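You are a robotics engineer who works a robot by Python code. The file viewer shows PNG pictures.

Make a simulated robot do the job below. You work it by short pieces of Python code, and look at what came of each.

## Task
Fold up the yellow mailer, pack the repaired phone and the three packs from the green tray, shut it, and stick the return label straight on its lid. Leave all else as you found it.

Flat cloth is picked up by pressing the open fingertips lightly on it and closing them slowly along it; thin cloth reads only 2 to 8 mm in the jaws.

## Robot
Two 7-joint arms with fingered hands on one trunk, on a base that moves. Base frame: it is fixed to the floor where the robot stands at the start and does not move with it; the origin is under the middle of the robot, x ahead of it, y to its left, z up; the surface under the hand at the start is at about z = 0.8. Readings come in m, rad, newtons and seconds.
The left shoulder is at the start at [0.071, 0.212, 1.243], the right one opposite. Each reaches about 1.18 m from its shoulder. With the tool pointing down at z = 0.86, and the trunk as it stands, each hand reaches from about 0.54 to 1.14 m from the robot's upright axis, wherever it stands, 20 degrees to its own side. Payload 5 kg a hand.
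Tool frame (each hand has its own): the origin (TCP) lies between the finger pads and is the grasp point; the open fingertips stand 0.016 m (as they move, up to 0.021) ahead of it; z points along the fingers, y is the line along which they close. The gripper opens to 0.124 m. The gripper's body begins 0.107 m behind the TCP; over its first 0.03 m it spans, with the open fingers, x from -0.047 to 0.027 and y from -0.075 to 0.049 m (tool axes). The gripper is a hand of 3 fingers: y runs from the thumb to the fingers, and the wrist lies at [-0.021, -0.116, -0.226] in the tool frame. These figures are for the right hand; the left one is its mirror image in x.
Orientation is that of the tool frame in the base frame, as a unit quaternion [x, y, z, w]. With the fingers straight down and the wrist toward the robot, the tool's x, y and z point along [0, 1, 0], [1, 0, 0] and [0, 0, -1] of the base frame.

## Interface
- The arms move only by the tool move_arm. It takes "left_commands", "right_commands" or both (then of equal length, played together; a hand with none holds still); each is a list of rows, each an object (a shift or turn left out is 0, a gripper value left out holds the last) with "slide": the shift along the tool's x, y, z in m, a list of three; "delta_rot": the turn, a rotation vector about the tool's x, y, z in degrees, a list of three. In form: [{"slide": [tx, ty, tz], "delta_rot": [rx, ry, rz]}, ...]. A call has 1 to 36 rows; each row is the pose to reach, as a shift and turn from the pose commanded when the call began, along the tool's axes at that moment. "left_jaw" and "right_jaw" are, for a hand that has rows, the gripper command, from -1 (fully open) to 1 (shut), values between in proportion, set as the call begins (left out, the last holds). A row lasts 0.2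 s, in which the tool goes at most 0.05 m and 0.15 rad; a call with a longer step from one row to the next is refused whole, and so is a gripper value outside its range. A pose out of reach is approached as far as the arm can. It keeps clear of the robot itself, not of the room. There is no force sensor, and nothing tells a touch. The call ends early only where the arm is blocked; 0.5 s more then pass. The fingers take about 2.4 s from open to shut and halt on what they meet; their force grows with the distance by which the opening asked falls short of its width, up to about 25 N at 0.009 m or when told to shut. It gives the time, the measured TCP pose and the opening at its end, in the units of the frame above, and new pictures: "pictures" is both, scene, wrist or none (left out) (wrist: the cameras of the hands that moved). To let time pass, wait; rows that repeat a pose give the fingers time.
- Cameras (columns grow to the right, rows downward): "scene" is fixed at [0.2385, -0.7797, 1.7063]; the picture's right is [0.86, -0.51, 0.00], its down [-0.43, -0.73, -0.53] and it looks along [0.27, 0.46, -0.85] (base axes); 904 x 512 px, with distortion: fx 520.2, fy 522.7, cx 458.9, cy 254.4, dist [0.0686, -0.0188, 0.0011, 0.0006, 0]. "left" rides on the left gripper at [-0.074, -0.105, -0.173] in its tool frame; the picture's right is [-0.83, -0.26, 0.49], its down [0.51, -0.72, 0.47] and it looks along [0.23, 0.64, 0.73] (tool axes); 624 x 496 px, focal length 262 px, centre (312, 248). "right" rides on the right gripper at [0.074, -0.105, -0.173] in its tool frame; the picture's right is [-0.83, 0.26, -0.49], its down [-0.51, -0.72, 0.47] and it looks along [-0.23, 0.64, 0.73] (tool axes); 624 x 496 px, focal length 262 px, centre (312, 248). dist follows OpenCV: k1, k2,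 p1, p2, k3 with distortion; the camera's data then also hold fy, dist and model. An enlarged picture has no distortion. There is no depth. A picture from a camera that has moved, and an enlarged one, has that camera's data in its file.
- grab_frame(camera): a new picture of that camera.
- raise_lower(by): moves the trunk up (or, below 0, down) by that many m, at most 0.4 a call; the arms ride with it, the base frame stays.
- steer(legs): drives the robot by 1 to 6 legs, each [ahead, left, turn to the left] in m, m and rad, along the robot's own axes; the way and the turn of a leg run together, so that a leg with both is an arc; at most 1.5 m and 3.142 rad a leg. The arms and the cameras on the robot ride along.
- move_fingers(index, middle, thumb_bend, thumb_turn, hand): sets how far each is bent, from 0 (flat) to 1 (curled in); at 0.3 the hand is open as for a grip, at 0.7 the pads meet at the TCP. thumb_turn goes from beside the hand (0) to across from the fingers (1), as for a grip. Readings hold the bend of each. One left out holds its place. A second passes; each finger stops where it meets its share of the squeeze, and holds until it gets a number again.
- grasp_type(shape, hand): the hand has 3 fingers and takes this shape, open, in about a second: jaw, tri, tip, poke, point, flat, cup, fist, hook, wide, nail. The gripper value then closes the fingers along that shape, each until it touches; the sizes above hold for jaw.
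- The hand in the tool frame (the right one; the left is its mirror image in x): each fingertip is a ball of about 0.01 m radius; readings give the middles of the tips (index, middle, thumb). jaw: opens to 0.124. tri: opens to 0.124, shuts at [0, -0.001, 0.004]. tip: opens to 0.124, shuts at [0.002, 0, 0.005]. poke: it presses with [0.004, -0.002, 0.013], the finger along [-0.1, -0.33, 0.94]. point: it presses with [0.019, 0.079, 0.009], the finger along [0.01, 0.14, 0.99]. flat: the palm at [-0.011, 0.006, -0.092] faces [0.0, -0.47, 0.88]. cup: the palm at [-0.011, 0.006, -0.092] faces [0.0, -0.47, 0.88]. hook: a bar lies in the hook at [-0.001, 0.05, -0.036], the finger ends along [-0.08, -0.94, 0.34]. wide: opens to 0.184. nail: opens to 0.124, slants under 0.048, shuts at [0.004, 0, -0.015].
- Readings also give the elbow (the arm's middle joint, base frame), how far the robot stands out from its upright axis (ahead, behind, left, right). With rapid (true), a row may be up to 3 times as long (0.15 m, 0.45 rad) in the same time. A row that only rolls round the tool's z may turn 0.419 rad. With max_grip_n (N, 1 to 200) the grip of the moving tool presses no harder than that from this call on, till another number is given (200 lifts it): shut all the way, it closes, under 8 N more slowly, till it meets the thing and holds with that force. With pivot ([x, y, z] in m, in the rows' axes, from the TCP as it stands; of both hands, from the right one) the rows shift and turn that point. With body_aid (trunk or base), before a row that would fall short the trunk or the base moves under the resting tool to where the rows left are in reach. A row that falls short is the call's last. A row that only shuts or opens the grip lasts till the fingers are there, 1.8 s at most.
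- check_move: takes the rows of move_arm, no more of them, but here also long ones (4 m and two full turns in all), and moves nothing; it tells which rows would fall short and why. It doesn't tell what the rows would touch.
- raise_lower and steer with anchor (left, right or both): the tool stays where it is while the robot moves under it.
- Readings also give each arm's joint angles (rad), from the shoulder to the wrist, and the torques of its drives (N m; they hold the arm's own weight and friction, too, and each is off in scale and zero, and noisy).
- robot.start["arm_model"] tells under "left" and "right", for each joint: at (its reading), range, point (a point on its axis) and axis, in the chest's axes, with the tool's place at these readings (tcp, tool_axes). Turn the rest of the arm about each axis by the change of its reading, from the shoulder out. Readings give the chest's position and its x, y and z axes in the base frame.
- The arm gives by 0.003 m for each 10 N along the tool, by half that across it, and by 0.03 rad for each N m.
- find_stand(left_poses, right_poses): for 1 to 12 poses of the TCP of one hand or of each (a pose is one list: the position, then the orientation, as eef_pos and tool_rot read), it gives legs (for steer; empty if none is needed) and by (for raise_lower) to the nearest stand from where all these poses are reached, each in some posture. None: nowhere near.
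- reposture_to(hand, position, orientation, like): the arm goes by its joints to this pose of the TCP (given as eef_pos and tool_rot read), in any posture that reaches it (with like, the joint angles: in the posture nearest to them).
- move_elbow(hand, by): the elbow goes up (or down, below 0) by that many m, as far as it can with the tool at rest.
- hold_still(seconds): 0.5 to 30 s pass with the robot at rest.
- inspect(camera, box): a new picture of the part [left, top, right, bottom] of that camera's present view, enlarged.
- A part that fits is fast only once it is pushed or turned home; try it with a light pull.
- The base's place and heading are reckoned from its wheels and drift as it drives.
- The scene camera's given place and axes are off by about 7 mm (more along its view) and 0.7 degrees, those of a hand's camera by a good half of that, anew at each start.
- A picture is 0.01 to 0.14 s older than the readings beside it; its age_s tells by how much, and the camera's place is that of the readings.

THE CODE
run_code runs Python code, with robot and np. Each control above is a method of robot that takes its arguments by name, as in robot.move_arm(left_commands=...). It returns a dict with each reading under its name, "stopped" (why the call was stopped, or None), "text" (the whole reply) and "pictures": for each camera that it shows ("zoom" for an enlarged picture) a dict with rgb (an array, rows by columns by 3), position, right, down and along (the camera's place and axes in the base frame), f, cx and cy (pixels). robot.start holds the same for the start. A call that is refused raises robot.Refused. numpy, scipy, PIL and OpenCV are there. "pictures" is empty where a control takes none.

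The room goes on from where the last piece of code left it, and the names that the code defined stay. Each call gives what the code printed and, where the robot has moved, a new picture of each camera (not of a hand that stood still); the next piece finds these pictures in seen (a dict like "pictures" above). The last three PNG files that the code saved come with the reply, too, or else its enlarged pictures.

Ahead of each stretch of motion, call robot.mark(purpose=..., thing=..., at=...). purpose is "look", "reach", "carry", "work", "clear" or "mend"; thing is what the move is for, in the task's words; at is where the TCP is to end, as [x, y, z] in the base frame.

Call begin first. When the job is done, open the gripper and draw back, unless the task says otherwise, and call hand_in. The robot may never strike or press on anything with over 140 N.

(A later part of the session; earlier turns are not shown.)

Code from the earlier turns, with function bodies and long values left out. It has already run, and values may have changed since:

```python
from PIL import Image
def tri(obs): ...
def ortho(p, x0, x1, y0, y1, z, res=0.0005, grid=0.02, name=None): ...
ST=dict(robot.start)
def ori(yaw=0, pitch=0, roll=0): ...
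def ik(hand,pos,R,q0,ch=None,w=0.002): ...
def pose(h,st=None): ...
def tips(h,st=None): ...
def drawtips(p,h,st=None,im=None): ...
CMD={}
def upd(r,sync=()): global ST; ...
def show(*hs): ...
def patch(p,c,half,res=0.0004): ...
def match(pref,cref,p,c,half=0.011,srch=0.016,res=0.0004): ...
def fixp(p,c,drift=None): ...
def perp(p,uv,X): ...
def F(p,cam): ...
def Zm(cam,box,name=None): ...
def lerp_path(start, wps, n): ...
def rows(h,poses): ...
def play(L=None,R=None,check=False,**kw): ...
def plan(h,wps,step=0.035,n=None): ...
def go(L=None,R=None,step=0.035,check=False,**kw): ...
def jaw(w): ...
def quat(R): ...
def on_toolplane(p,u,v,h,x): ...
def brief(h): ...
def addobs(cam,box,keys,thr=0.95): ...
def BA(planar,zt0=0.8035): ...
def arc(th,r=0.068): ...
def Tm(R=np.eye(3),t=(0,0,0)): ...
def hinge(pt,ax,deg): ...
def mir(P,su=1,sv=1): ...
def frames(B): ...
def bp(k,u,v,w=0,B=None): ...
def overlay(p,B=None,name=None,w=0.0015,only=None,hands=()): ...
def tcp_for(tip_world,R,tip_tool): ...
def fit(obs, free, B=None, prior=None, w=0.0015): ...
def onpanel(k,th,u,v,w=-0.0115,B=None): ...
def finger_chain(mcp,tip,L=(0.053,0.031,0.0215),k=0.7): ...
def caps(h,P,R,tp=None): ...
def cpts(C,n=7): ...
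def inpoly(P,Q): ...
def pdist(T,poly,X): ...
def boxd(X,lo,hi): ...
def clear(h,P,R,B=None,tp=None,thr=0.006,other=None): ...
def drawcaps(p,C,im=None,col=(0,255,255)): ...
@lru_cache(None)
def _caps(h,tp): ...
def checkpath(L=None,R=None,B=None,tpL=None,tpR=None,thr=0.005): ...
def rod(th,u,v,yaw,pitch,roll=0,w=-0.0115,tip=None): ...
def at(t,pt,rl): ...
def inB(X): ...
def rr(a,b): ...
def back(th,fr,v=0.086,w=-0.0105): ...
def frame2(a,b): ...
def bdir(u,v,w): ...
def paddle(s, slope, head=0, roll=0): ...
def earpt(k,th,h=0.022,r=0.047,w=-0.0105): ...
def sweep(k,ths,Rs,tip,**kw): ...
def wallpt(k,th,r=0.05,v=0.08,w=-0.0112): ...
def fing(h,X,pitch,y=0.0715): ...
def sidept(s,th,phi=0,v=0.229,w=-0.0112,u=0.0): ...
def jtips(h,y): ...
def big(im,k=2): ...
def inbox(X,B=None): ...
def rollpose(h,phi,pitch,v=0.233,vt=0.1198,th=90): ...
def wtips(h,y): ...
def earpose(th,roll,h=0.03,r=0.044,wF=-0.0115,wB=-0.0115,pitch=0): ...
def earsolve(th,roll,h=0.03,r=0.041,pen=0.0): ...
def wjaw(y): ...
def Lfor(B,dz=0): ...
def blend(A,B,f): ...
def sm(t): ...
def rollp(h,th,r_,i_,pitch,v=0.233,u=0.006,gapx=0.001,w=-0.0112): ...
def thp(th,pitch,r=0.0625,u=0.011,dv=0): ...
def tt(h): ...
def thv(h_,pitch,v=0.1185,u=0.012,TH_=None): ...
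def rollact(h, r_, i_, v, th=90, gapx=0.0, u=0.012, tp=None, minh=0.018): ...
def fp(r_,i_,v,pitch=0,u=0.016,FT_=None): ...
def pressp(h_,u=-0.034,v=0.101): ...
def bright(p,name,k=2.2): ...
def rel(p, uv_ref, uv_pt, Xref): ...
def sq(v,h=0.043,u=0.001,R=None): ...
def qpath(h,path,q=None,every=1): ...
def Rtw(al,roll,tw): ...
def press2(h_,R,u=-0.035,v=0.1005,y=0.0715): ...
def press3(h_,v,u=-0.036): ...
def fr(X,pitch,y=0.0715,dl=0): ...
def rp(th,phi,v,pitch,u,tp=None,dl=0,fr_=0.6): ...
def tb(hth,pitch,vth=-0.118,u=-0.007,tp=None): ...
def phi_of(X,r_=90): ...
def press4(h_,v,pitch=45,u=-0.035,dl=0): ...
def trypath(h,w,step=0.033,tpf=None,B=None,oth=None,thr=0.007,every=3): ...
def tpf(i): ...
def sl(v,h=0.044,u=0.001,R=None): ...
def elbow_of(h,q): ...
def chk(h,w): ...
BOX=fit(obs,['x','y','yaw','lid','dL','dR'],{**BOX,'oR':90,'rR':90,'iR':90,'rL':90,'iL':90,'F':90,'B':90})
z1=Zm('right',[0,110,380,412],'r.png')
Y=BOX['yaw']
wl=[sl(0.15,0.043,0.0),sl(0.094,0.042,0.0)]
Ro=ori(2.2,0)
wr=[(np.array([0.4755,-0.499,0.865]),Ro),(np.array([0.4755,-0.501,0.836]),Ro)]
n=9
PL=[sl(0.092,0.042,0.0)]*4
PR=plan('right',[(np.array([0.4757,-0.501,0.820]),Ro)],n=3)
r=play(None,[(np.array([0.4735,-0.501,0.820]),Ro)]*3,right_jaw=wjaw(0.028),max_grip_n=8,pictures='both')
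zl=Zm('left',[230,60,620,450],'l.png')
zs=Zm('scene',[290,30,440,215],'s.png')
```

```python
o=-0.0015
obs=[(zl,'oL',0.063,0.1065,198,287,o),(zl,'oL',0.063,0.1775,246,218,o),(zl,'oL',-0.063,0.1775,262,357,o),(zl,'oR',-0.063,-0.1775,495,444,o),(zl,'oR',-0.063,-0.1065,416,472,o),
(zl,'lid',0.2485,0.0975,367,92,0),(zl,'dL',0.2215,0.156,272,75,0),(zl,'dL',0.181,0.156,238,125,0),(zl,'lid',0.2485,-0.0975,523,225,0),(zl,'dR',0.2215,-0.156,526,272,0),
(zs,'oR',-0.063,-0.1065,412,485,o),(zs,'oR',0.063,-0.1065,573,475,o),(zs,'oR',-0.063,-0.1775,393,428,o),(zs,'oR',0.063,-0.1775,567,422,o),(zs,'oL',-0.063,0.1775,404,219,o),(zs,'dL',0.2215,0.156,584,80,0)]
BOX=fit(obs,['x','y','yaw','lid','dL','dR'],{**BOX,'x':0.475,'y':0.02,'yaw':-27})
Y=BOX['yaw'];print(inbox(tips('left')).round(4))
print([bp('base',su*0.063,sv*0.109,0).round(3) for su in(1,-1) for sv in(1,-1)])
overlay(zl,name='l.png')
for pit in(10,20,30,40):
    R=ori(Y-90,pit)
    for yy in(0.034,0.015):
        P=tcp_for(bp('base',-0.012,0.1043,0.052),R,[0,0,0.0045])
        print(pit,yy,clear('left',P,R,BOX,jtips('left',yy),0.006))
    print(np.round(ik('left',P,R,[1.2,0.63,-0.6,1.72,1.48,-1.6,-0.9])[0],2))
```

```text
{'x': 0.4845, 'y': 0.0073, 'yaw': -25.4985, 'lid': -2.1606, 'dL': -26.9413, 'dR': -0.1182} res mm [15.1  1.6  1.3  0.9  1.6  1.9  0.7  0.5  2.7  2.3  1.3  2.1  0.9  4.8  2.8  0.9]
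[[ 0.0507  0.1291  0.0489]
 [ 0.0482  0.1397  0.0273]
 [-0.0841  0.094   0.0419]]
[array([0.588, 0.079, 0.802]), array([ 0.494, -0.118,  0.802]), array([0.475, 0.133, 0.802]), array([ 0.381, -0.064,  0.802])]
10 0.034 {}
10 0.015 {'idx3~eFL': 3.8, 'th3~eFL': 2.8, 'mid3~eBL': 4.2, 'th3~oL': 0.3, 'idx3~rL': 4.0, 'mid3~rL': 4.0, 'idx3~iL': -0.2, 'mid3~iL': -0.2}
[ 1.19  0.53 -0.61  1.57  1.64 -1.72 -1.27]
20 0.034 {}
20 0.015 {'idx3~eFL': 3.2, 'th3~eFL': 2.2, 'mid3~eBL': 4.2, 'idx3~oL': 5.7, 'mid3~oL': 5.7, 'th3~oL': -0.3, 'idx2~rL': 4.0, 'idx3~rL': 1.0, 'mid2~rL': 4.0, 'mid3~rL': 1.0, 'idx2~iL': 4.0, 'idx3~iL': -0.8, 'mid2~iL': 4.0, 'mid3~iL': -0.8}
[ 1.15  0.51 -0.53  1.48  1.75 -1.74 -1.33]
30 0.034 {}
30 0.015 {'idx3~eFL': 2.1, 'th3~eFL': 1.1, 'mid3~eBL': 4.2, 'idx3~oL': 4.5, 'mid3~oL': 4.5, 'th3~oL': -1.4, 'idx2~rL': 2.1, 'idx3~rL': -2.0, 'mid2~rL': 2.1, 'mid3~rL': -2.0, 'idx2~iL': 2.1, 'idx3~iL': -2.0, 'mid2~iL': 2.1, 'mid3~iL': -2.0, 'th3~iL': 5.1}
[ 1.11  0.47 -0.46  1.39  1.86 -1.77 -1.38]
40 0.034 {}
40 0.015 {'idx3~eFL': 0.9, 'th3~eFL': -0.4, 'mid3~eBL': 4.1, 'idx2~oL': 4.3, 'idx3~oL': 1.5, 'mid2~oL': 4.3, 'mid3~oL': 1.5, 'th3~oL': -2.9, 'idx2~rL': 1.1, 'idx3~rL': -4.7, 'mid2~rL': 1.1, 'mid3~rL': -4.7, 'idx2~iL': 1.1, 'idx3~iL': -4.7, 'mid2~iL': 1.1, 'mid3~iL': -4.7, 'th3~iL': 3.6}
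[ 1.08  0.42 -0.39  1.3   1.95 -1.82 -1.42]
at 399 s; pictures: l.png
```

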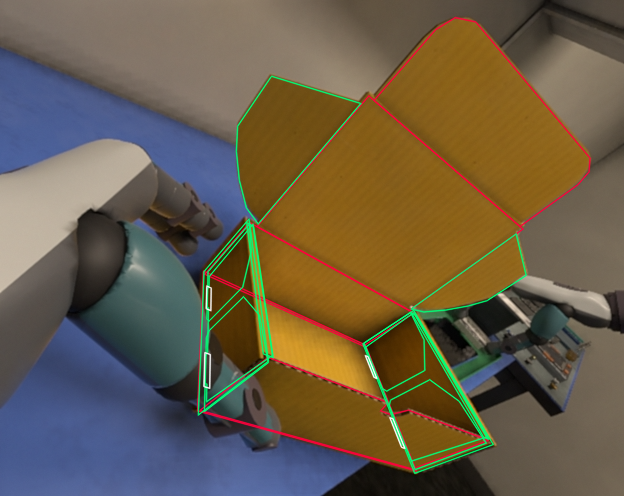

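```python
Rf=ori(Y,0,-42)
def fp(v,h,u=-0.0615,R=None,B=None):
    R=Rf if R is None else R
    return (tcp_for(bp('base',u,v,h,B),R,[0,0,0.0045]),R)
wl=[fp(0.125,0.085,-0.03,ori(Y+8,0,-58)),fp(0.095,0.098,-0.058,ori(Y,0,-46)),fp(0.072,0.075),fp(0.056,0.052)]
PL=trypath('left',wl,step=0.022,tpf=lambda i:jtips('left',max(0.027,0.069-0.0065*max(0,i-1))))
print(inbox(PL[-1][0]+np.array(jtips('left',0.012))@Rf.T).round(4))
print(clear('left',*PL[-1],BOX,jtips('left',0.012),0.01))
```

```text
10 rows
5 {'mid3~oL': 3.3, 'mid3~rL': 3.3, 'mid3~iL': 6.9}
6 {'mid3~oL': 3.4, 'mid3~rL': 2.7, 'mid3~iL': 2.8}
7 {'mid3~eFL': 4.2, 'mid2~oL': 1.8, 'mid3~oL': 2.3, 'mid2~rL': -0.0, 'mid3~rL': -2.5, 'mid2~iL': -0.0, 'mid3~iL': -2.5}
8 {'mid2~eFL': 3.2, 'mid3~eFL': 5.7, 'mid1~oL': 6.9, 'mid2~oL': -0.1, 'mid1~rL': 6.9, 'mid2~rL': -4.9, 'mid3~rL': 0.9, 'mid2~iL': -4.9, 'mid3~iL': 0.8}
9 {'mid1~eFL': 5.1, 'mid2~eFL': 2.6, 'mid1~oL': -2.5, 'mid2~oL': -2.0, 'mid1~rL': -5.4, 'mid2~rL': -6.8, 'mid1~iL': -5.4, 'mid2~iL': -6.8}
0 [ 0.64  0.64 -0.25  1.82  1.56 -0.9   0.35] 0.0
3 [ 0.74  0.71 -0.29  1.87  1.56 -1.03  0.35] 0.0
6 [ 0.8   0.76 -0.36  1.97  1.46 -1.11  0.36] 0.0
9 [ 0.76  0.73 -0.42  2.01  1.31 -1.07  0.39] 0.0
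[[-0.0495  0.0493  0.0573]
 [-0.0495  0.0674  0.0411]
 [-0.0745  0.0563  0.0524]]
{'idx2~F': 8.9, 'idx3~F': 0.2, 'mid2~F': 8.6, 'mid3~F': 0.2, 'th2~F': 6.2, 'th3~F': 0.7, 'mid1~eFL': 0.4, 'mid2~eFL': -0.5, 'mid1~oL': -2.5, 'mid2~oL': -2.0, 'mid1~rL': -5.4, 'mid2~rL': -6.8, 'mid1~iL': -5.4, 'mid2~iL': -6.8, 'mid3~iL': 8.9}
at 399 s; pictures: none, as the robot has not moved
```

```python
Rf=ori(Y,0,-38)
wl=[fp(0.122,0.088,-0.03,ori(Y+8,0,-58)),fp(0.085,0.108,-0.056,ori(Y,0,-44)),fp(0.052,0.085),fp(0.036,0.052)]
PL=trypath('left',wl,step=0.024,tpf=lambda i:jtips('left',max(0.027,0.069-0.0065*max(0,i-1))))
print(inbox(PL[-1][0]+np.array(jtips('left',0.012))@Rf.T).round(4))
print(clear('left',*PL[-1],BOX,jtips('left',0.012),0.01))
```

```text
10 rows
0 [ 0.65  0.64 -0.25  1.83  1.56 -0.9   0.35] 0.0
3 [ 0.75  0.72 -0.3   1.89  1.53 -1.04  0.37] 0.0
6 [ 0.82  0.76 -0.39  2.03  1.37 -1.13  0.43] 0.0
9 [ 0.78  0.72 -0.47  2.07  1.2  -1.09  0.46] 0.0
[[-0.0495  0.029   0.0568]
 [-0.0495  0.0481  0.0419]
 [-0.0745  0.0363  0.0524]]
{'idx2~F': 9.0, 'idx3~F': 0.2, 'mid2~F': 8.6, 'mid3~F': 0.2, 'th2~F': 6.5, 'th3~F': 0.7}
at 399 s; pictures: none, as the robot has not moved
```

```python
robot.mark(purpose='mend',thing='yellow mailer (pinch its front wall to set it back from the table edge)',at=PL[-1][0].tolist())
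r=play(PL,None,left_jaw=wjaw(0.024),pictures='wrist')
show('left');print(inbox(tips('left')).round(4))
pl=F(r['pictures']['left'],'left');overlay(pl,name='l.png',hands=('left',))
```

```text
left pos [0.4437 0.0689 0.8561] err mm [-2.   0.1 -1.4] rot err [0.2 0.1 0.1] gap 0.0278 bend [0.62, 0.62, 0.61, 1.0]
   tips [[0.4591, 0.05, 0.8573], [0.4684, 0.0683, 0.8439], [0.4212, 0.0779, 0.8536]] 
   tool tips [[-0.0091, 0.022, 0.0054], [0.0153, 0.0226, 0.0034], [0.0004, -0.0242, 0.003]] 
   q [0.78, 0.73, -0.48, 2.068, 1.196, -1.08, 0.473] tq [28.92, 9.2, 13.68, 11.57, 1.19, 1.9, -0.2] elbow [0.0693, 0.5187, 0.9069]
[[-0.0414  0.0276  0.0553]
 [-0.0408  0.0481  0.0419]
 [-0.0876  0.0364  0.0516]]
at 401 s; pictures: scene, left, l.png
```

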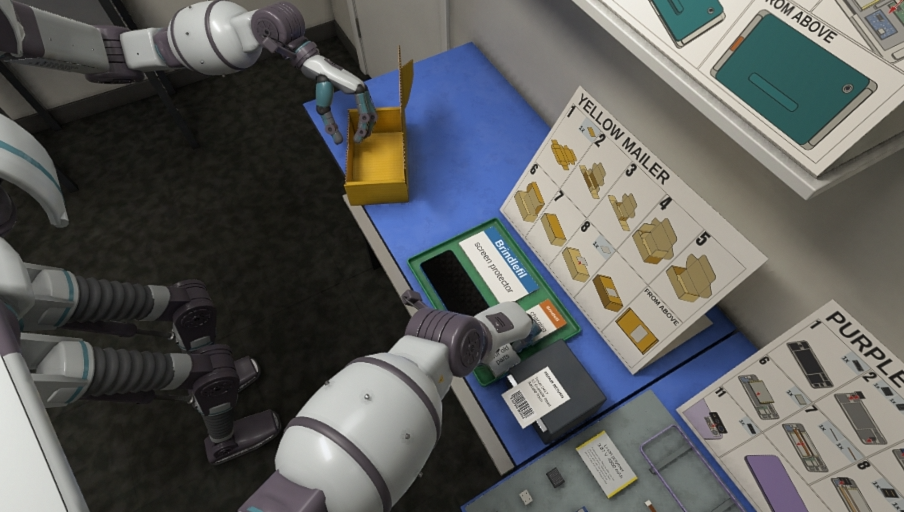

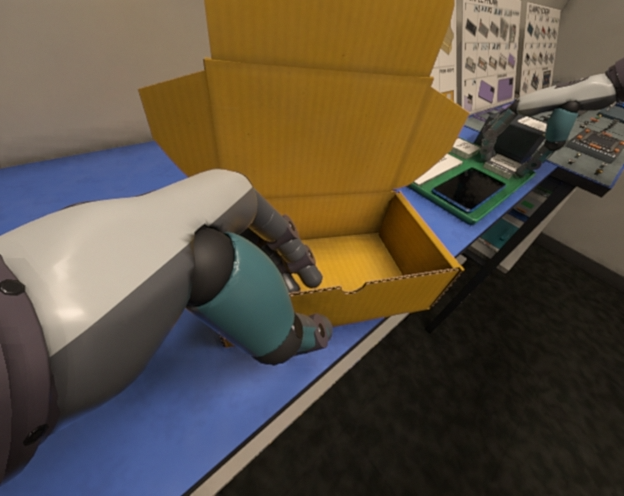

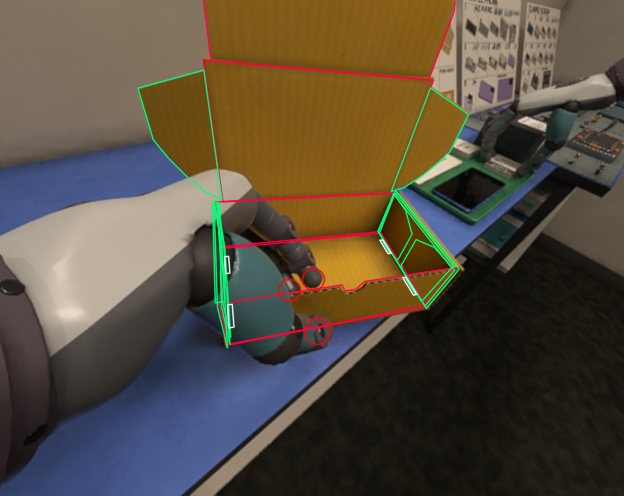

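```python
r=play([fp(0.036,0.0525,-0.0598)]*4,None,left_jaw=1,max_grip_n=10,pictures='both')
show('left');print(inbox(tips('left')).round(4))
pl=F(r['pictures']['left'],'left');overlay(pl,name='l.png',hands=('left',))
```

```text
left pos [0.4467 0.0676 0.8574] err mm [-0.6 -0.4 -0.6] rot err [0.2 0.3 0.3] gap 0.0 bend [0.69, 0.7, 0.69, 1.0]
   tips [[0.4495, 0.0543, 0.8586], [0.459, 0.0711, 0.8444], [0.4337, 0.0705, 0.8543]] 
   tool tips [[-0.0093, 0.0082, 0.0057], [0.0146, 0.0097, 0.005], [-0.0004, -0.013, 0.0043]] 
   q [0.787, 0.726, -0.482, 2.065, 1.196, -1.084, 0.475] tq [30.03, 9.47, 12.73, 11.4, 1.13, 1.73, -0.09] elbow [0.0711, 0.5202, 0.8995]
[[-0.0519  0.0273  0.0566]
 [-0.0505  0.0466  0.0424]
 [-0.0731  0.0351  0.0523]]
at 403 s; pictures: scene, left, l.png
```

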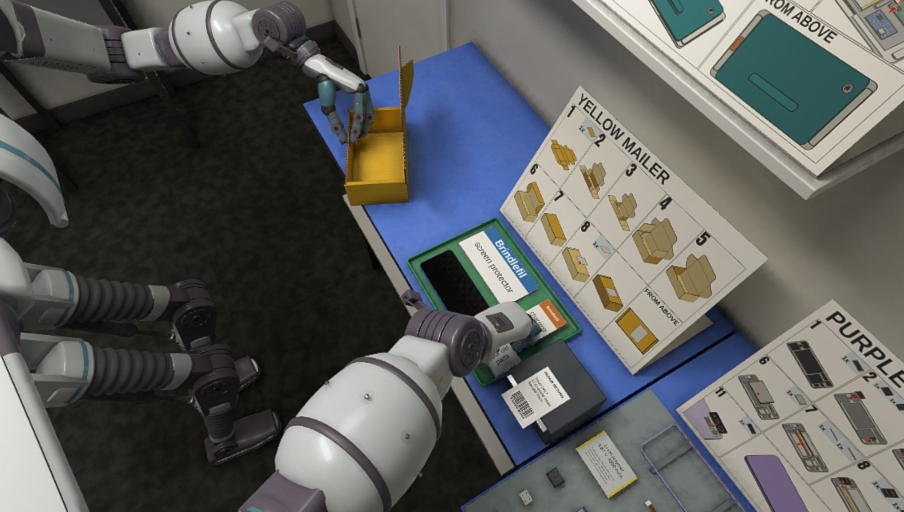

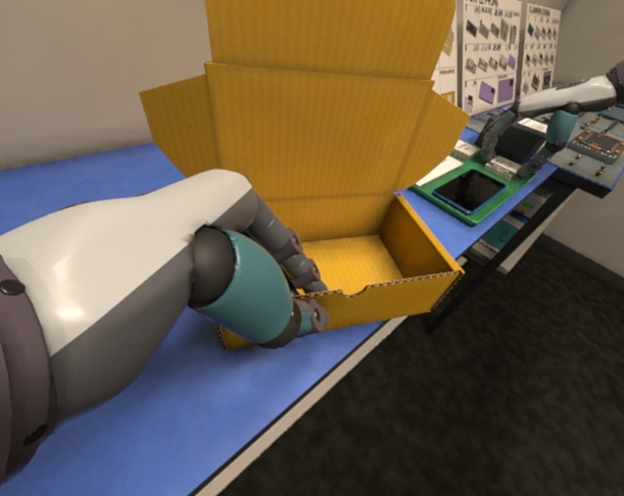

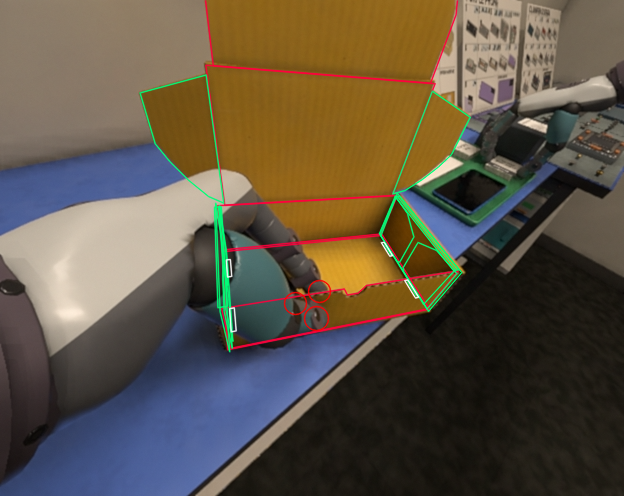

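```python
B1={**BOX,'x':0.535,'y':-0.005,'yaw':7}
n=14
PL=[]
for f in np.linspace(0,1,n+1)[1:]:
    s=f*f*(3-2*f);Bi=blend(BOX,B1,s);PL.append(fp(0.036,0.0535,-0.0598,ori(Bi['yaw'],0,-38),Bi))
wr=[(np.array([0.474,-0.497,0.875]),Ro),(np.array([0.48,-0.40,0.915]),ori(20)),(np.array([0.50,-0.22,0.925]),ori(50))]
PR=plan('right',wr,n=n)
qpath('left',PL,every=5);qpath('right',PR,every=5)
checkpath(None,PR,B=B1)
robot.mark(purpose='carry',thing='"your old parts" pack to the yellow mailer (right hand), while the left sets the mailer square',at=[0.535,-0.005,0.82])
r=play(PL,PR,pictures='both')
show()
pl=F(r['pictures']['left'],'left');pr=F(r['pictures']['right'],'right');ps=F(r['pictures']['scene'],'scene')
overlay(pl,B1,name='l.png');overlay(pr,B1,name='r.png');overlay(ps,B1,name='s.png')
```

```text
0 [ 0.78  0.73 -0.48  2.07  1.19 -1.08  0.48] 0.0
5 [ 0.72  0.67 -0.45  2.15  0.92 -1.08  0.75] 0.0
10 [ 0.66  0.54 -0.45  2.23  0.54 -1.19  1.04] 0.0
13 [ 0.65  0.5  -0.45  2.24  0.45 -1.22  1.1 ] 0.0
0 [ 1.    1.51 -0.89  1.98  0.96 -0.71  0.68] 0.0
5 [ 1.1   1.46 -0.83  2.07  1.16 -0.84  0.4 ] 0.0
10 [ 1.23  1.21 -0.85  2.08  1.28 -1.01  0.07] 0.0
13 [ 1.29  1.08 -0.88  2.06  1.32 -1.08 -0.05] 0.0
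0 {'R': {'idx3~tray': 1.4, 'mid3~tray': 0.5, 'th3~tray': 1.3}}
left pos [0.4707 0.0248 0.8587] err mm [-0.2 -1.4 -0.3] rot err [-0.1  0.1 -0. ] gap 0.0 bend [0.7, 0.7, 0.69, 1.0]
   tips [[0.4783, 0.0153, 0.8599], [0.4779, 0.0361, 0.8458], [0.4591, 0.022, 0.856]] 
   tool tips [[-0.0089, 0.0064, 0.0055], [0.0161, 0.0086, 0.0037], [0.0006, -0.0119, 0.003]] 
   q [0.663, 0.513, -0.469, 2.231, 0.456, -1.208, 1.119] tq [25.6, 2.44, 9.42, 12.64, 0.16, 2.21, -0.07] elbow [0.0384, 0.4308, 0.833]
right pos [ 0.5007 -0.2193  0.9239] err mm [ 0.7  0.7 -1.1] rot err [0. 0. 0.] gap 0.0475 bend [0.55, 0.55, 0.54, 1.0]
   tips [[0.5142, -0.1884, 0.919], [0.5339, -0.2045, 0.9188], [0.4772, -0.2475, 0.9194]] 
   tool tips [[0.0095, 0.0323, 0.0049], [-0.0159, 0.0327, 0.0051], [-0.0001, -0.0367, 0.0045]] 
   q [1.325, 1.094, -0.918, 2.054, 1.321, -1.063, -0.044] tq [29.31, 17.3, 18.21, 4.62, 0.34, 1.19, 0.29] elbow [0.1208, -0.6234, 1.0977]
at 406 s; pictures: scene, right, left, l.png, r.png, s.png
```

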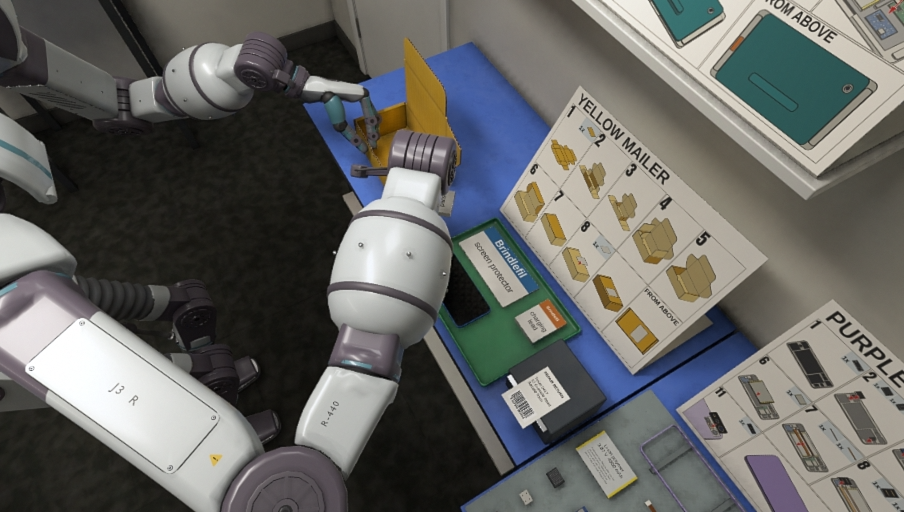

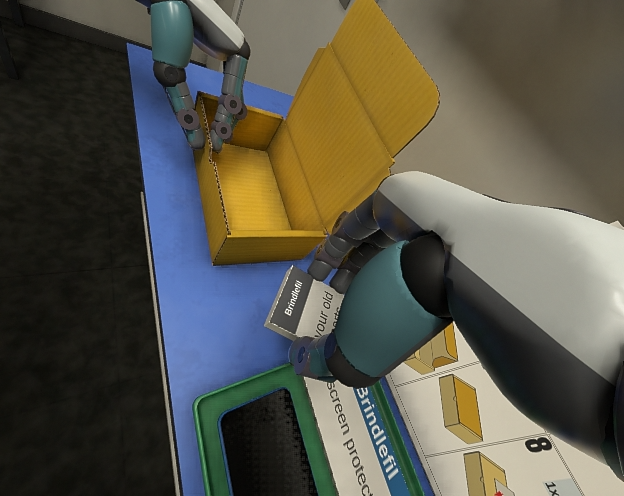

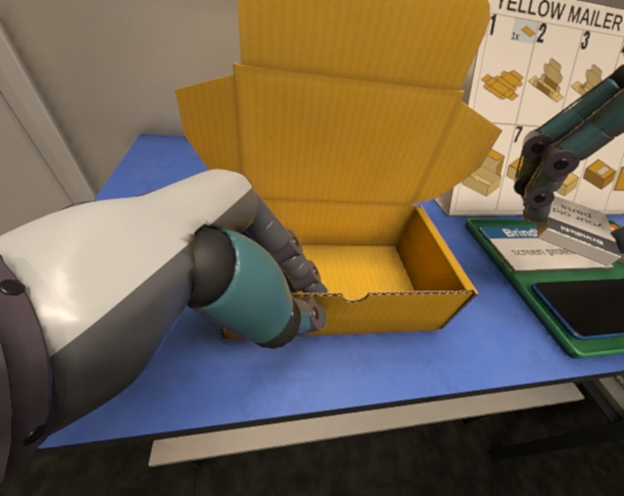

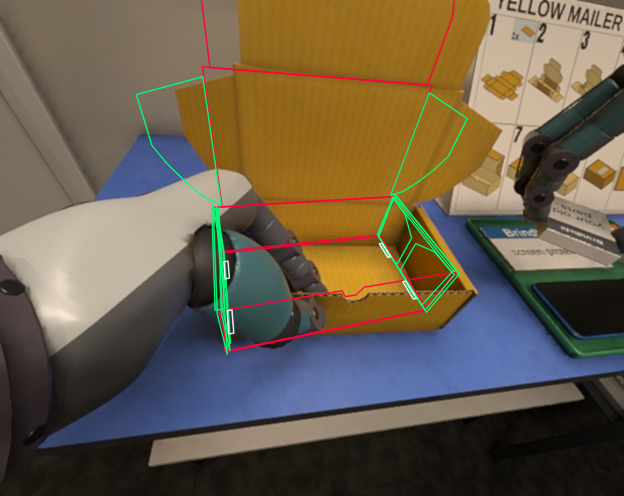

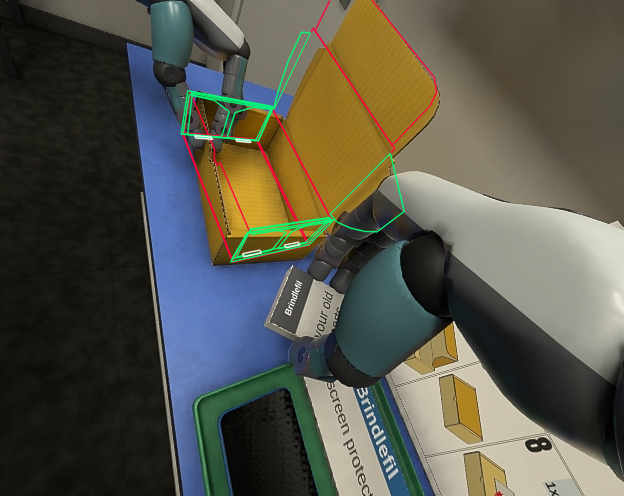

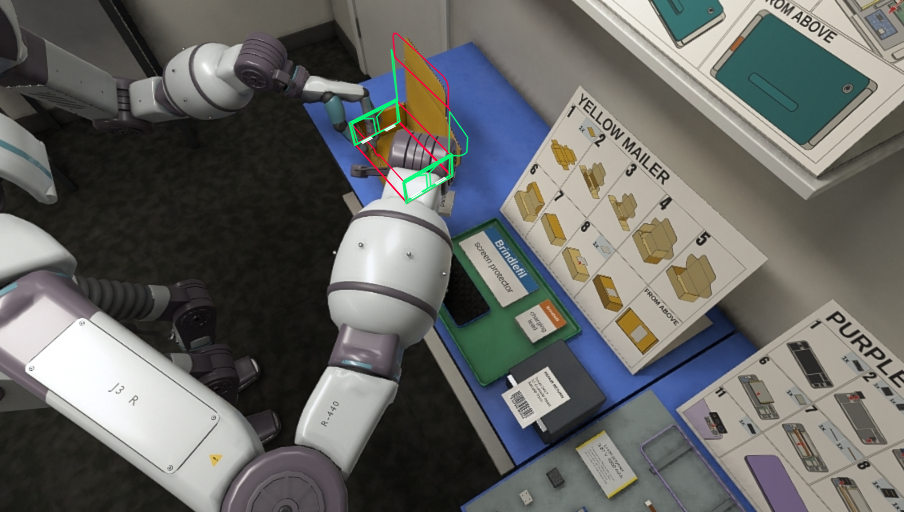

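```python
zl=Zm('left',[160,40,520,360],'l.png');zr=Zm('right',[150,20,450,280],'r.png');zp=Zm('left',[500,170,624,285],'p.png')
```

```text
at 406 s; pictures: l.png, r.png, p.png
```

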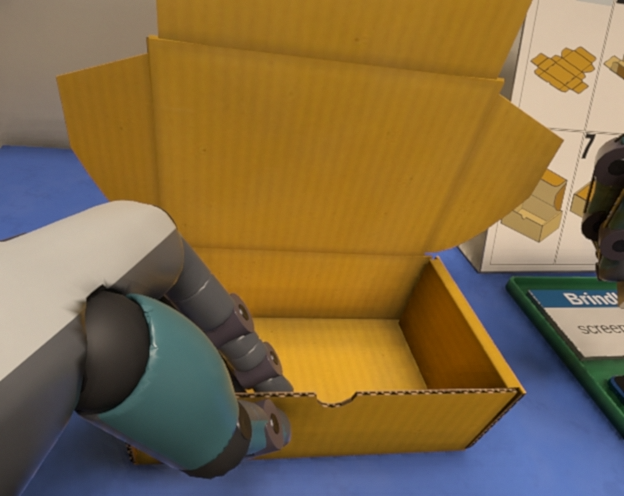

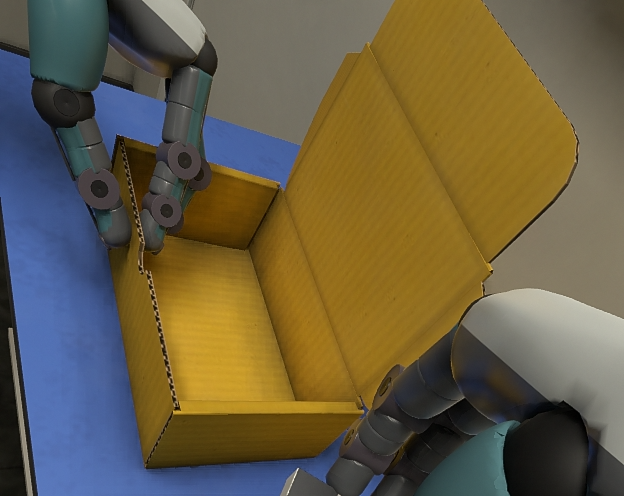

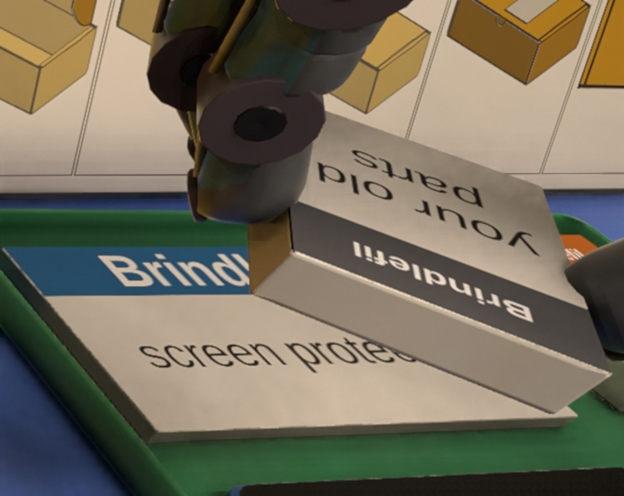

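```python
o=-0.0015
obs=[(zl,'oR',-0.063,-0.1775,526,392,o),(zl,'oR',-0.063,-0.1065,467,449,o),(zl,'oR',0.063,-0.1775,437,257,o),(zl,'oL',-0.063,0.1065,132,463,o),
(zl,'lid',0.2485,0.0975,147,38,0),(zl,'dL',0.2215,0.156,56,77,0),(zl,'lid',0.2485,-0.0975,503,79,0),(zl,'dR',0.2215,-0.156,563,140,0),
(zr,'oR',-0.063,-0.1065,145,468,o),(zr,'oR',-0.063,-0.1775,174,413,o),(zr,'oR',0.063,-0.1775,366,414,o),(zr,'oL',-0.063,0.1775,117,136,o),(zr,'oL',0.063,0.1775,280,183,o),(zr,'lid',0.2485,0.0975,367,44,0),(zr,'lid',0.2485,-0.0975,492,270,0)]
BOX=fit(obs,['x','y','yaw','lid','dL','dR'],{**B1,'yaw':-6});Y=BOX['yaw']
print(inbox(tips('left')).round(4))
P,R=pose('right')
for a,b in(((293,252),(292,264)),((611,374),(272,324))):
    X,e=tri([(zp,*a),(pr,*b)]);print((R.T@(X-P)).round(4),e)
overlay(zr,name='r.png')
```

```text
{'x': 0.5308, 'y': -0.0161, 'yaw': -2.4666, 'lid': -3.1708, 'dL': -23.4166, 'dR': 0.7803} res mm [0.7 1.8 2.  1.6 0.7 0.3 2.1 0.6 2.1 0.4 1.5 0.5 1.3 0.3 2.1]
[[-0.0538  0.0291  0.0579]
 [-0.0551  0.05    0.0438]
 [-0.0733  0.035   0.054 ]]
[0.0323 0.0257 0.0033] [0.0004, 0.0004]
[ 0.0293 -0.0285  0.0039] [0.0011, 0.0011]
at 406 s; pictures: r.png
```

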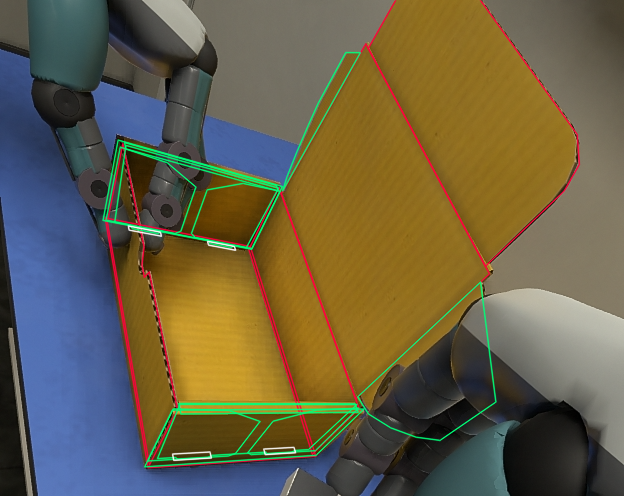

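```python
cl=CMD['left']
def BP(u,v,h): return bp('base',u,v,h)
RL1=ori(Y+5,0,-48)
wl=[(cl[0]+bdir(0,0.016,0.034),cl[1]),(BP(-0.055,0.11,0.12),ori(Y+7,0,-42)),(BP(-0.035,0.185,0.11),RL1)]
PL=[cl]*2+plan('left',wl,n=9)
Rb=ori(Y+78,0)
def put(h_,R,c): return (tcp_for(BP(0,0,h_),R,c),R)
c_old=[-0.0045,-0.001,0.017]
wr=[(BP(-0.005,-0.09,0.125),ori(Y+70)),put(0.092,Rb,c_old),put(0.05,Rb,c_old),put(0.010,Rb,c_old)]
PR=plan('right',wr,n=15)
PL=PL+[PL[-1]]*(len(PR)-len(PL))
checkpath(PL,PR,tpL=jtips('left',0.022),thr=0.006)
qpath('right',PR,every=5)
r=play(PL,PR,check=True)
```

```text
0 [ 1.34  1.07 -0.92  2.05  1.33 -1.08 -0.06] 0.0
5 [ 1.43  0.85 -0.98  1.95  1.39 -1.17 -0.24] 0.0
10 [ 1.45  0.66 -1.06  1.85  1.35 -1.18 -0.32] 0.0
14 [ 1.38  0.66 -1.09  1.8   1.3  -1.1  -0.38] 0.0
every row is in reach
left fingertips at the last pose, as now bent (base frame): [[0.51, 0.161, 0.915], [0.513, 0.178, 0.897], [0.492, 0.167, 0.909]]
right fingertips at the last pose, as now bent (base frame): [[0.527, 0.02, 0.824], [0.551, 0.013, 0.824], [0.518, -0.05, 0.825]]
at 406 s; pictures: scene
```

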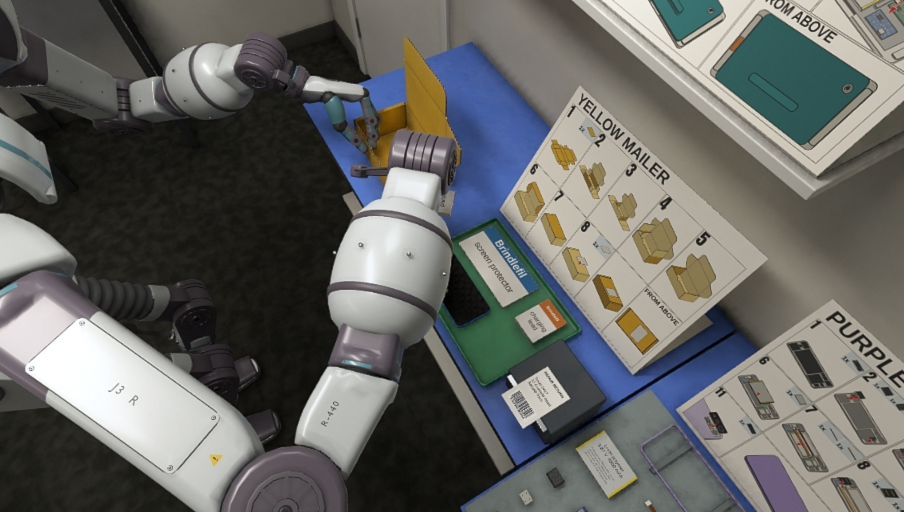

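```python
robot.mark(purpose='carry',thing='"your old parts" pack into the yellow mailer',at=put(0.0015,Rb,c_old)[0].tolist())
r=play(PL,PR,left_jaw=wjaw(0.024),pictures='both')
show();print(inbox(tips('right')).round(4))
pl=F(r['pictures']['left'],'left');pr=F(r['pictures']['right'],'right')
overlay(pl,name='l.png');overlay(pr,name='r.png')
```

```text
left pos [0.5041 0.1671 0.9124] err mm [ 0.3 -3.1  0.4] rot err [0.  0.2 0. ] gap 0.0271 bend [0.61, 0.62, 0.62, 1.0]
   tips [[0.5277, 0.1593, 0.9148], [0.5263, 0.1762, 0.8982], [0.4798, 0.1629, 0.9102]] 
   tool tips [[-0.0078, 0.0232, 0.0049], [0.0159, 0.0226, 0.0035], [-0.0004, -0.0245, 0.0038]] 
   q [0.599, 0.747, -0.173, 2.122, 1.047, -0.986, 0.852] tq [25.18, 14.3, 13.43, 12.4, 0.88, 2.33, -0.18] elbow [0.0097, 0.5305, 0.8959]
right pos [ 0.5272 -0.0151  0.8291] err mm [ 0.5 -1.1  0.1] rot err [ 0.1 -0.1 -0.1] gap 0.0475 bend [0.55, 0.55, 0.54, 1.0]
   tips [[0.5262, 0.0186, 0.8243], [0.5508, 0.0125, 0.8241], [0.5181, -0.0506, 0.8245]] 
   tool tips [[0.0095, 0.0323, 0.0049], [-0.0159, 0.0327, 0.0051], [-0.0001, -0.0367, 0.0045]] 
   q [1.377, 0.66, -1.1, 1.799, 1.306, -1.093, -0.38] tq [38.62, 6.11, 18.93, 9.25, 0.47, 1.13, 0.32] elbow [0.2452, -0.4821, 1.0105]
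[[-0.0061  0.0345  0.0223]
 [ 0.0188  0.0295  0.0221]
 [-0.0113 -0.035   0.0225]]
at 409 s; pictures: scene, right, left, l.png, r.png
```

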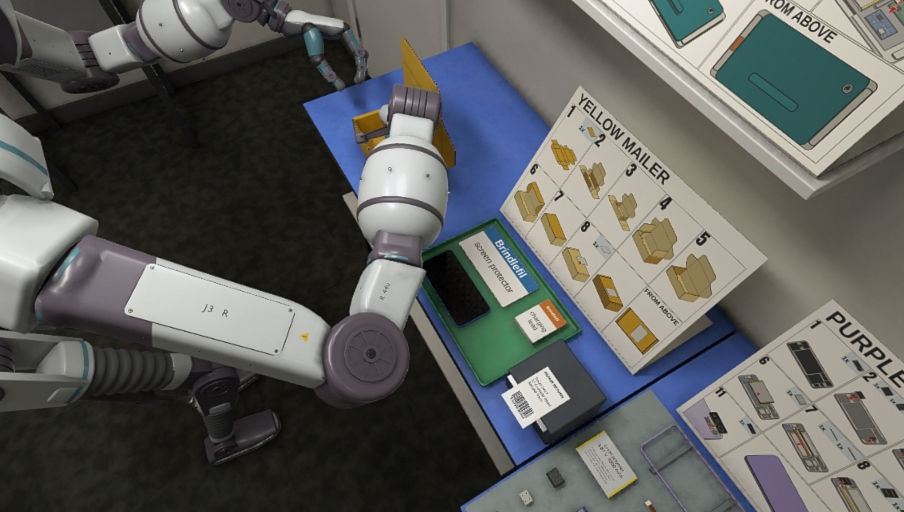

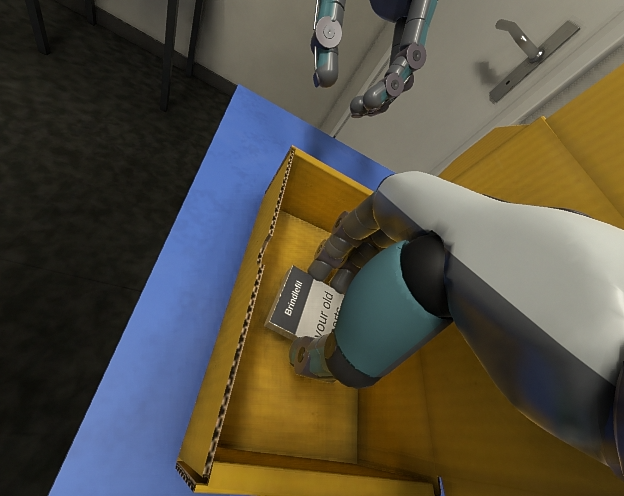

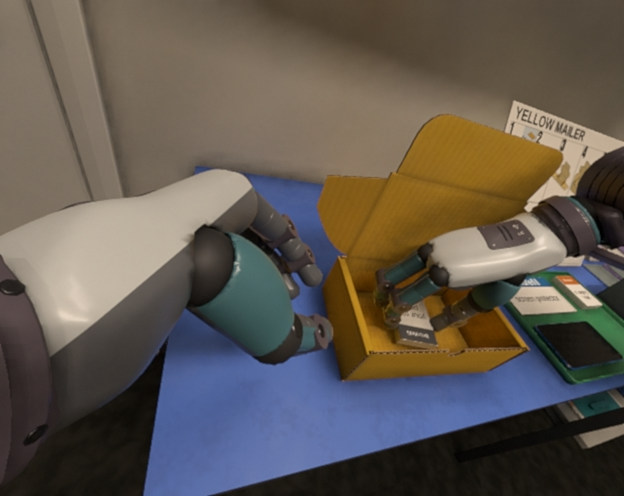

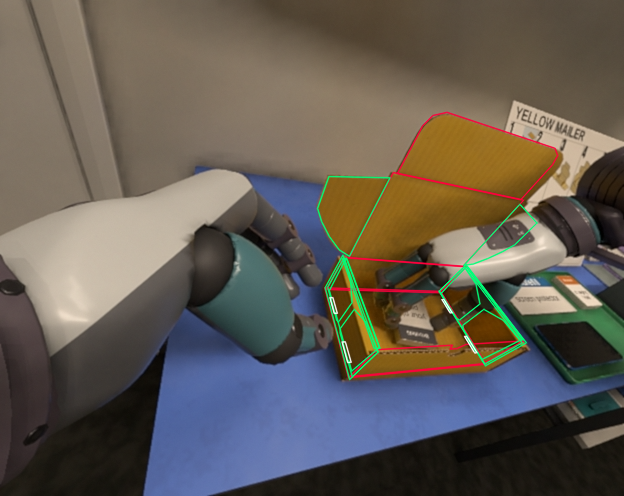

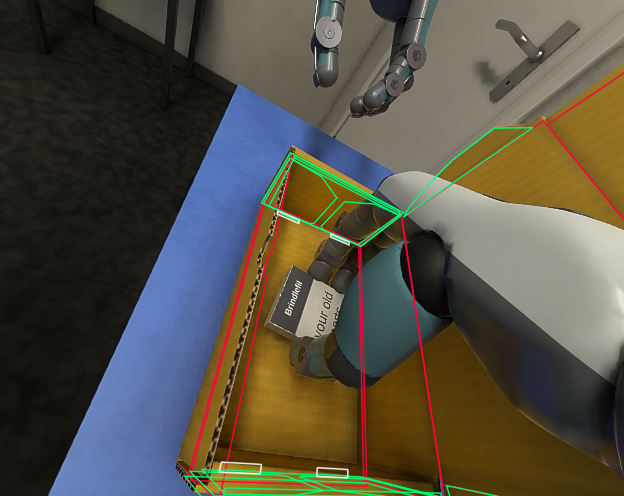

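```python
P1=put(0.0013,Rb,c_old);P1=(P1[0]+[-0.0005,0.002,0],Rb)
r=play(None,plan('right',[P1],n=2));print(ST['right_eef_pos'],ST['right_finger_gap'])
robot.mark(purpose='reach',thing='"charging lead" pack in the green tray',at=[0.567,-0.492,0.82])
Rl=ori(0,0)
wr=[(P1[0]+[-0.004,0,0.075],Rb),(BP(-0.012,-0.05,0.125),ori(Y+70)),(np.array([0.52,-0.26,0.925]),ori(32)),(np.array([0.555,-0.45,0.90]),ori(5)),(np.array([0.567,-0.491,0.858]),Rl)]
PR=[P1]*2+plan('right',wr,step=0.036)
print(len(PR));checkpath(None,PR,tpR=jtips('right',0.053),thr=0.006)
r=play(None,PR,right_jaw=wjaw(0.053),pictures='both')
show('right')
pr=F(r['pictures']['right'],'right');ps=F(r['pictures']['scene'],'scene')
zl=Zm('left',[300,230,540,400],'l.png');z2=Zm('right',[230,150,430,350],'r2.png')
```

```text
[0.5262, -0.0121, 0.8207] 0.0471
19
0 {'R': {'idx3~base': 1.5, 'mid3~base': 1.5, 'th3~base': 2.0, 'idx3~table': 4.5, 'mid3~table': 4.5, 'th3~table': 5.0}}
1 {'R': {'idx3~base': 1.5, 'mid3~base': 1.5, 'th3~base': 2.0, 'idx3~table': 4.5, 'mid3~table': 4.5, 'th3~table': 5.0}}
9 {'R': {'mid2~dR': 3.4, 'mid3~dR': 4.6}}
right pos [ 0.568  -0.4903  0.8588] err mm [1.  0.7 0.8] rot err [ 0.2 -0.2  0.1] gap 0.0869 bend [0.42, 0.42, 0.43, 0.99]
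   tips [[0.6198, -0.4811, 0.8541], [0.6215, -0.5058, 0.8533], [0.5137, -0.4902, 0.8548]] 
   tool tips [[0.0091, 0.0518, 0.005], [-0.0156, 0.0535, 0.0057], [0.0002, -0.0543, 0.0038]] 
   q [1.164, 1.302, -0.878, 1.801, 1.004, -0.883, 0.565] tq [26.56, 27.54, 20.49, 4.91, -0.48, 1.12, 0.45] elbow [0.0378, -0.6671, 1.1408]
at 416 s; pictures: scene, right, l.png, r2.png
```

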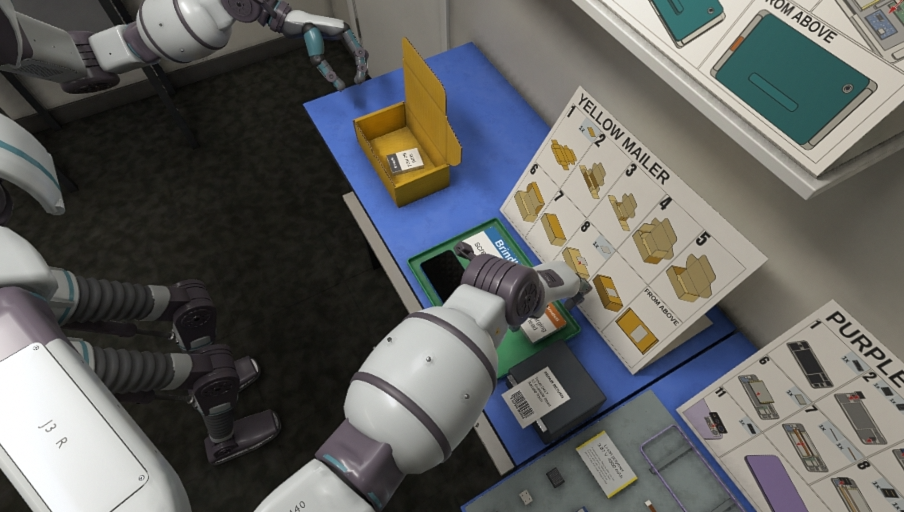

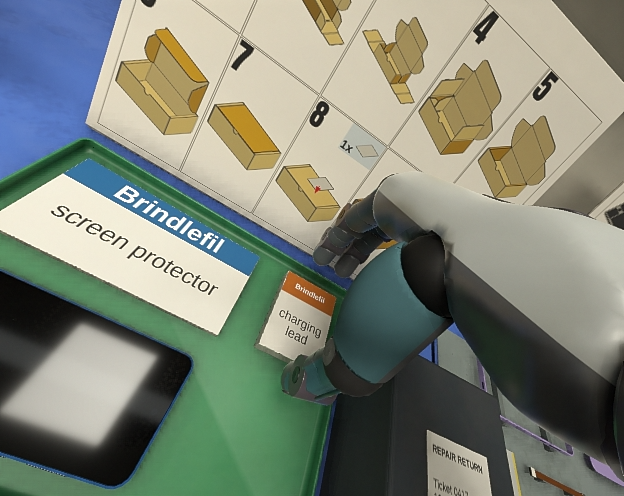

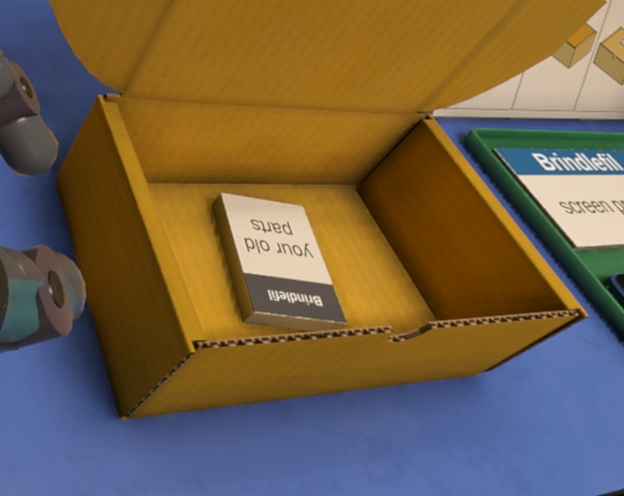

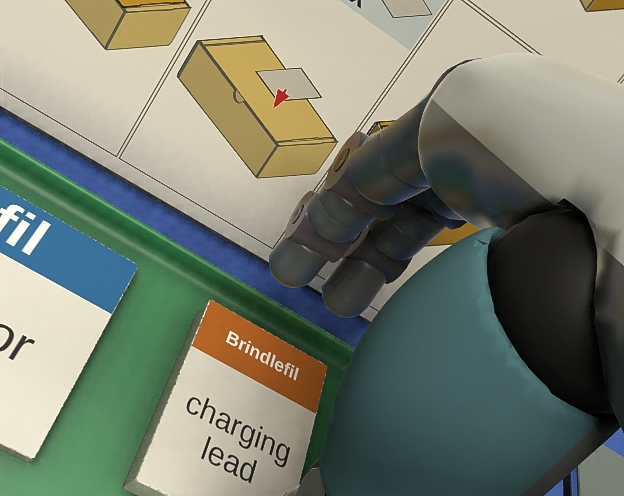

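```python
z4=Zm('right',[0,130,360,416],'r.png')
def prof(p,z,x0,x1,y0,y1): return ortho(p,x0,x1,y0,y1,z,res=0.00015,grid=0.01)
row=[]
for z in(0.808,0.815):
    row+=[prof(z1,z,0.50,0.645,-0.44,-0.41),prof(z4,z,0.50,0.645,-0.44,-0.41)]
Image.fromarray(np.concatenate(row,1)).save('o.png')
print(z1['position'],z4['position'])
```

```text
[ 0.3698 -0.4114  1.0632] [ 0.4666 -0.4183  1.0299]
at 416 s; pictures: r.png, o.png
```

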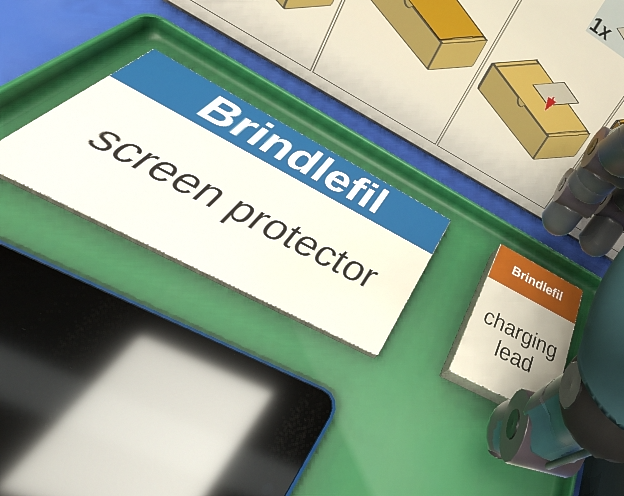

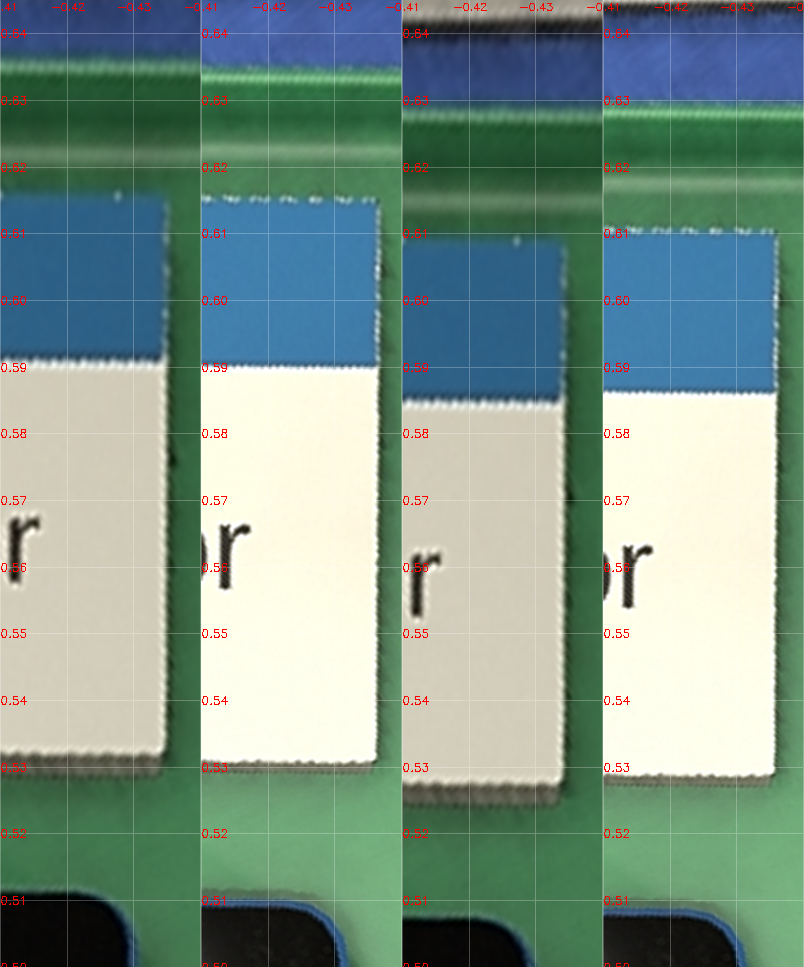

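```python
yy=-0.4915
PR=plan('right',[(np.array([0.5675,yy,0.8275]),Rl)],n=3)+[(np.array([x,yy,z]),Rl) for x,z in((0.563,0.8270),(0.5585,0.8268),(0.559,0.8245),(0.5615,0.8208))]
r=play(None,PR,pictures='wrist');show('right')
z2=Zm('right',[230,200,430,400],'r2.png')
```

```text
right pos [ 0.5629 -0.492   0.8192] err mm [ 1.4 -0.5 -1.6] rot err [ 0.1 -0.4  0.2] gap 0.0869 bend [0.42, 0.42, 0.43, 0.99]
   tips [[0.6147, -0.4827, 0.8146], [0.6165, -0.5074, 0.8139], [0.5086, -0.4919, 0.815]] 
   tool tips [[0.0091, 0.0518, 0.005], [-0.0156, 0.0535, 0.0057], [0.0002, -0.0543, 0.0038]] 
   q [1.112, 1.29, -0.89, 1.784, 0.955, -0.826, 0.588] tq [24.36, 27.67, 18.94, 3.65, -0.42, 0.84, 0.34] elbow [0.0363, -0.6641, 1.1302]
at 418 s; pictures: scene, right, r2.png
```

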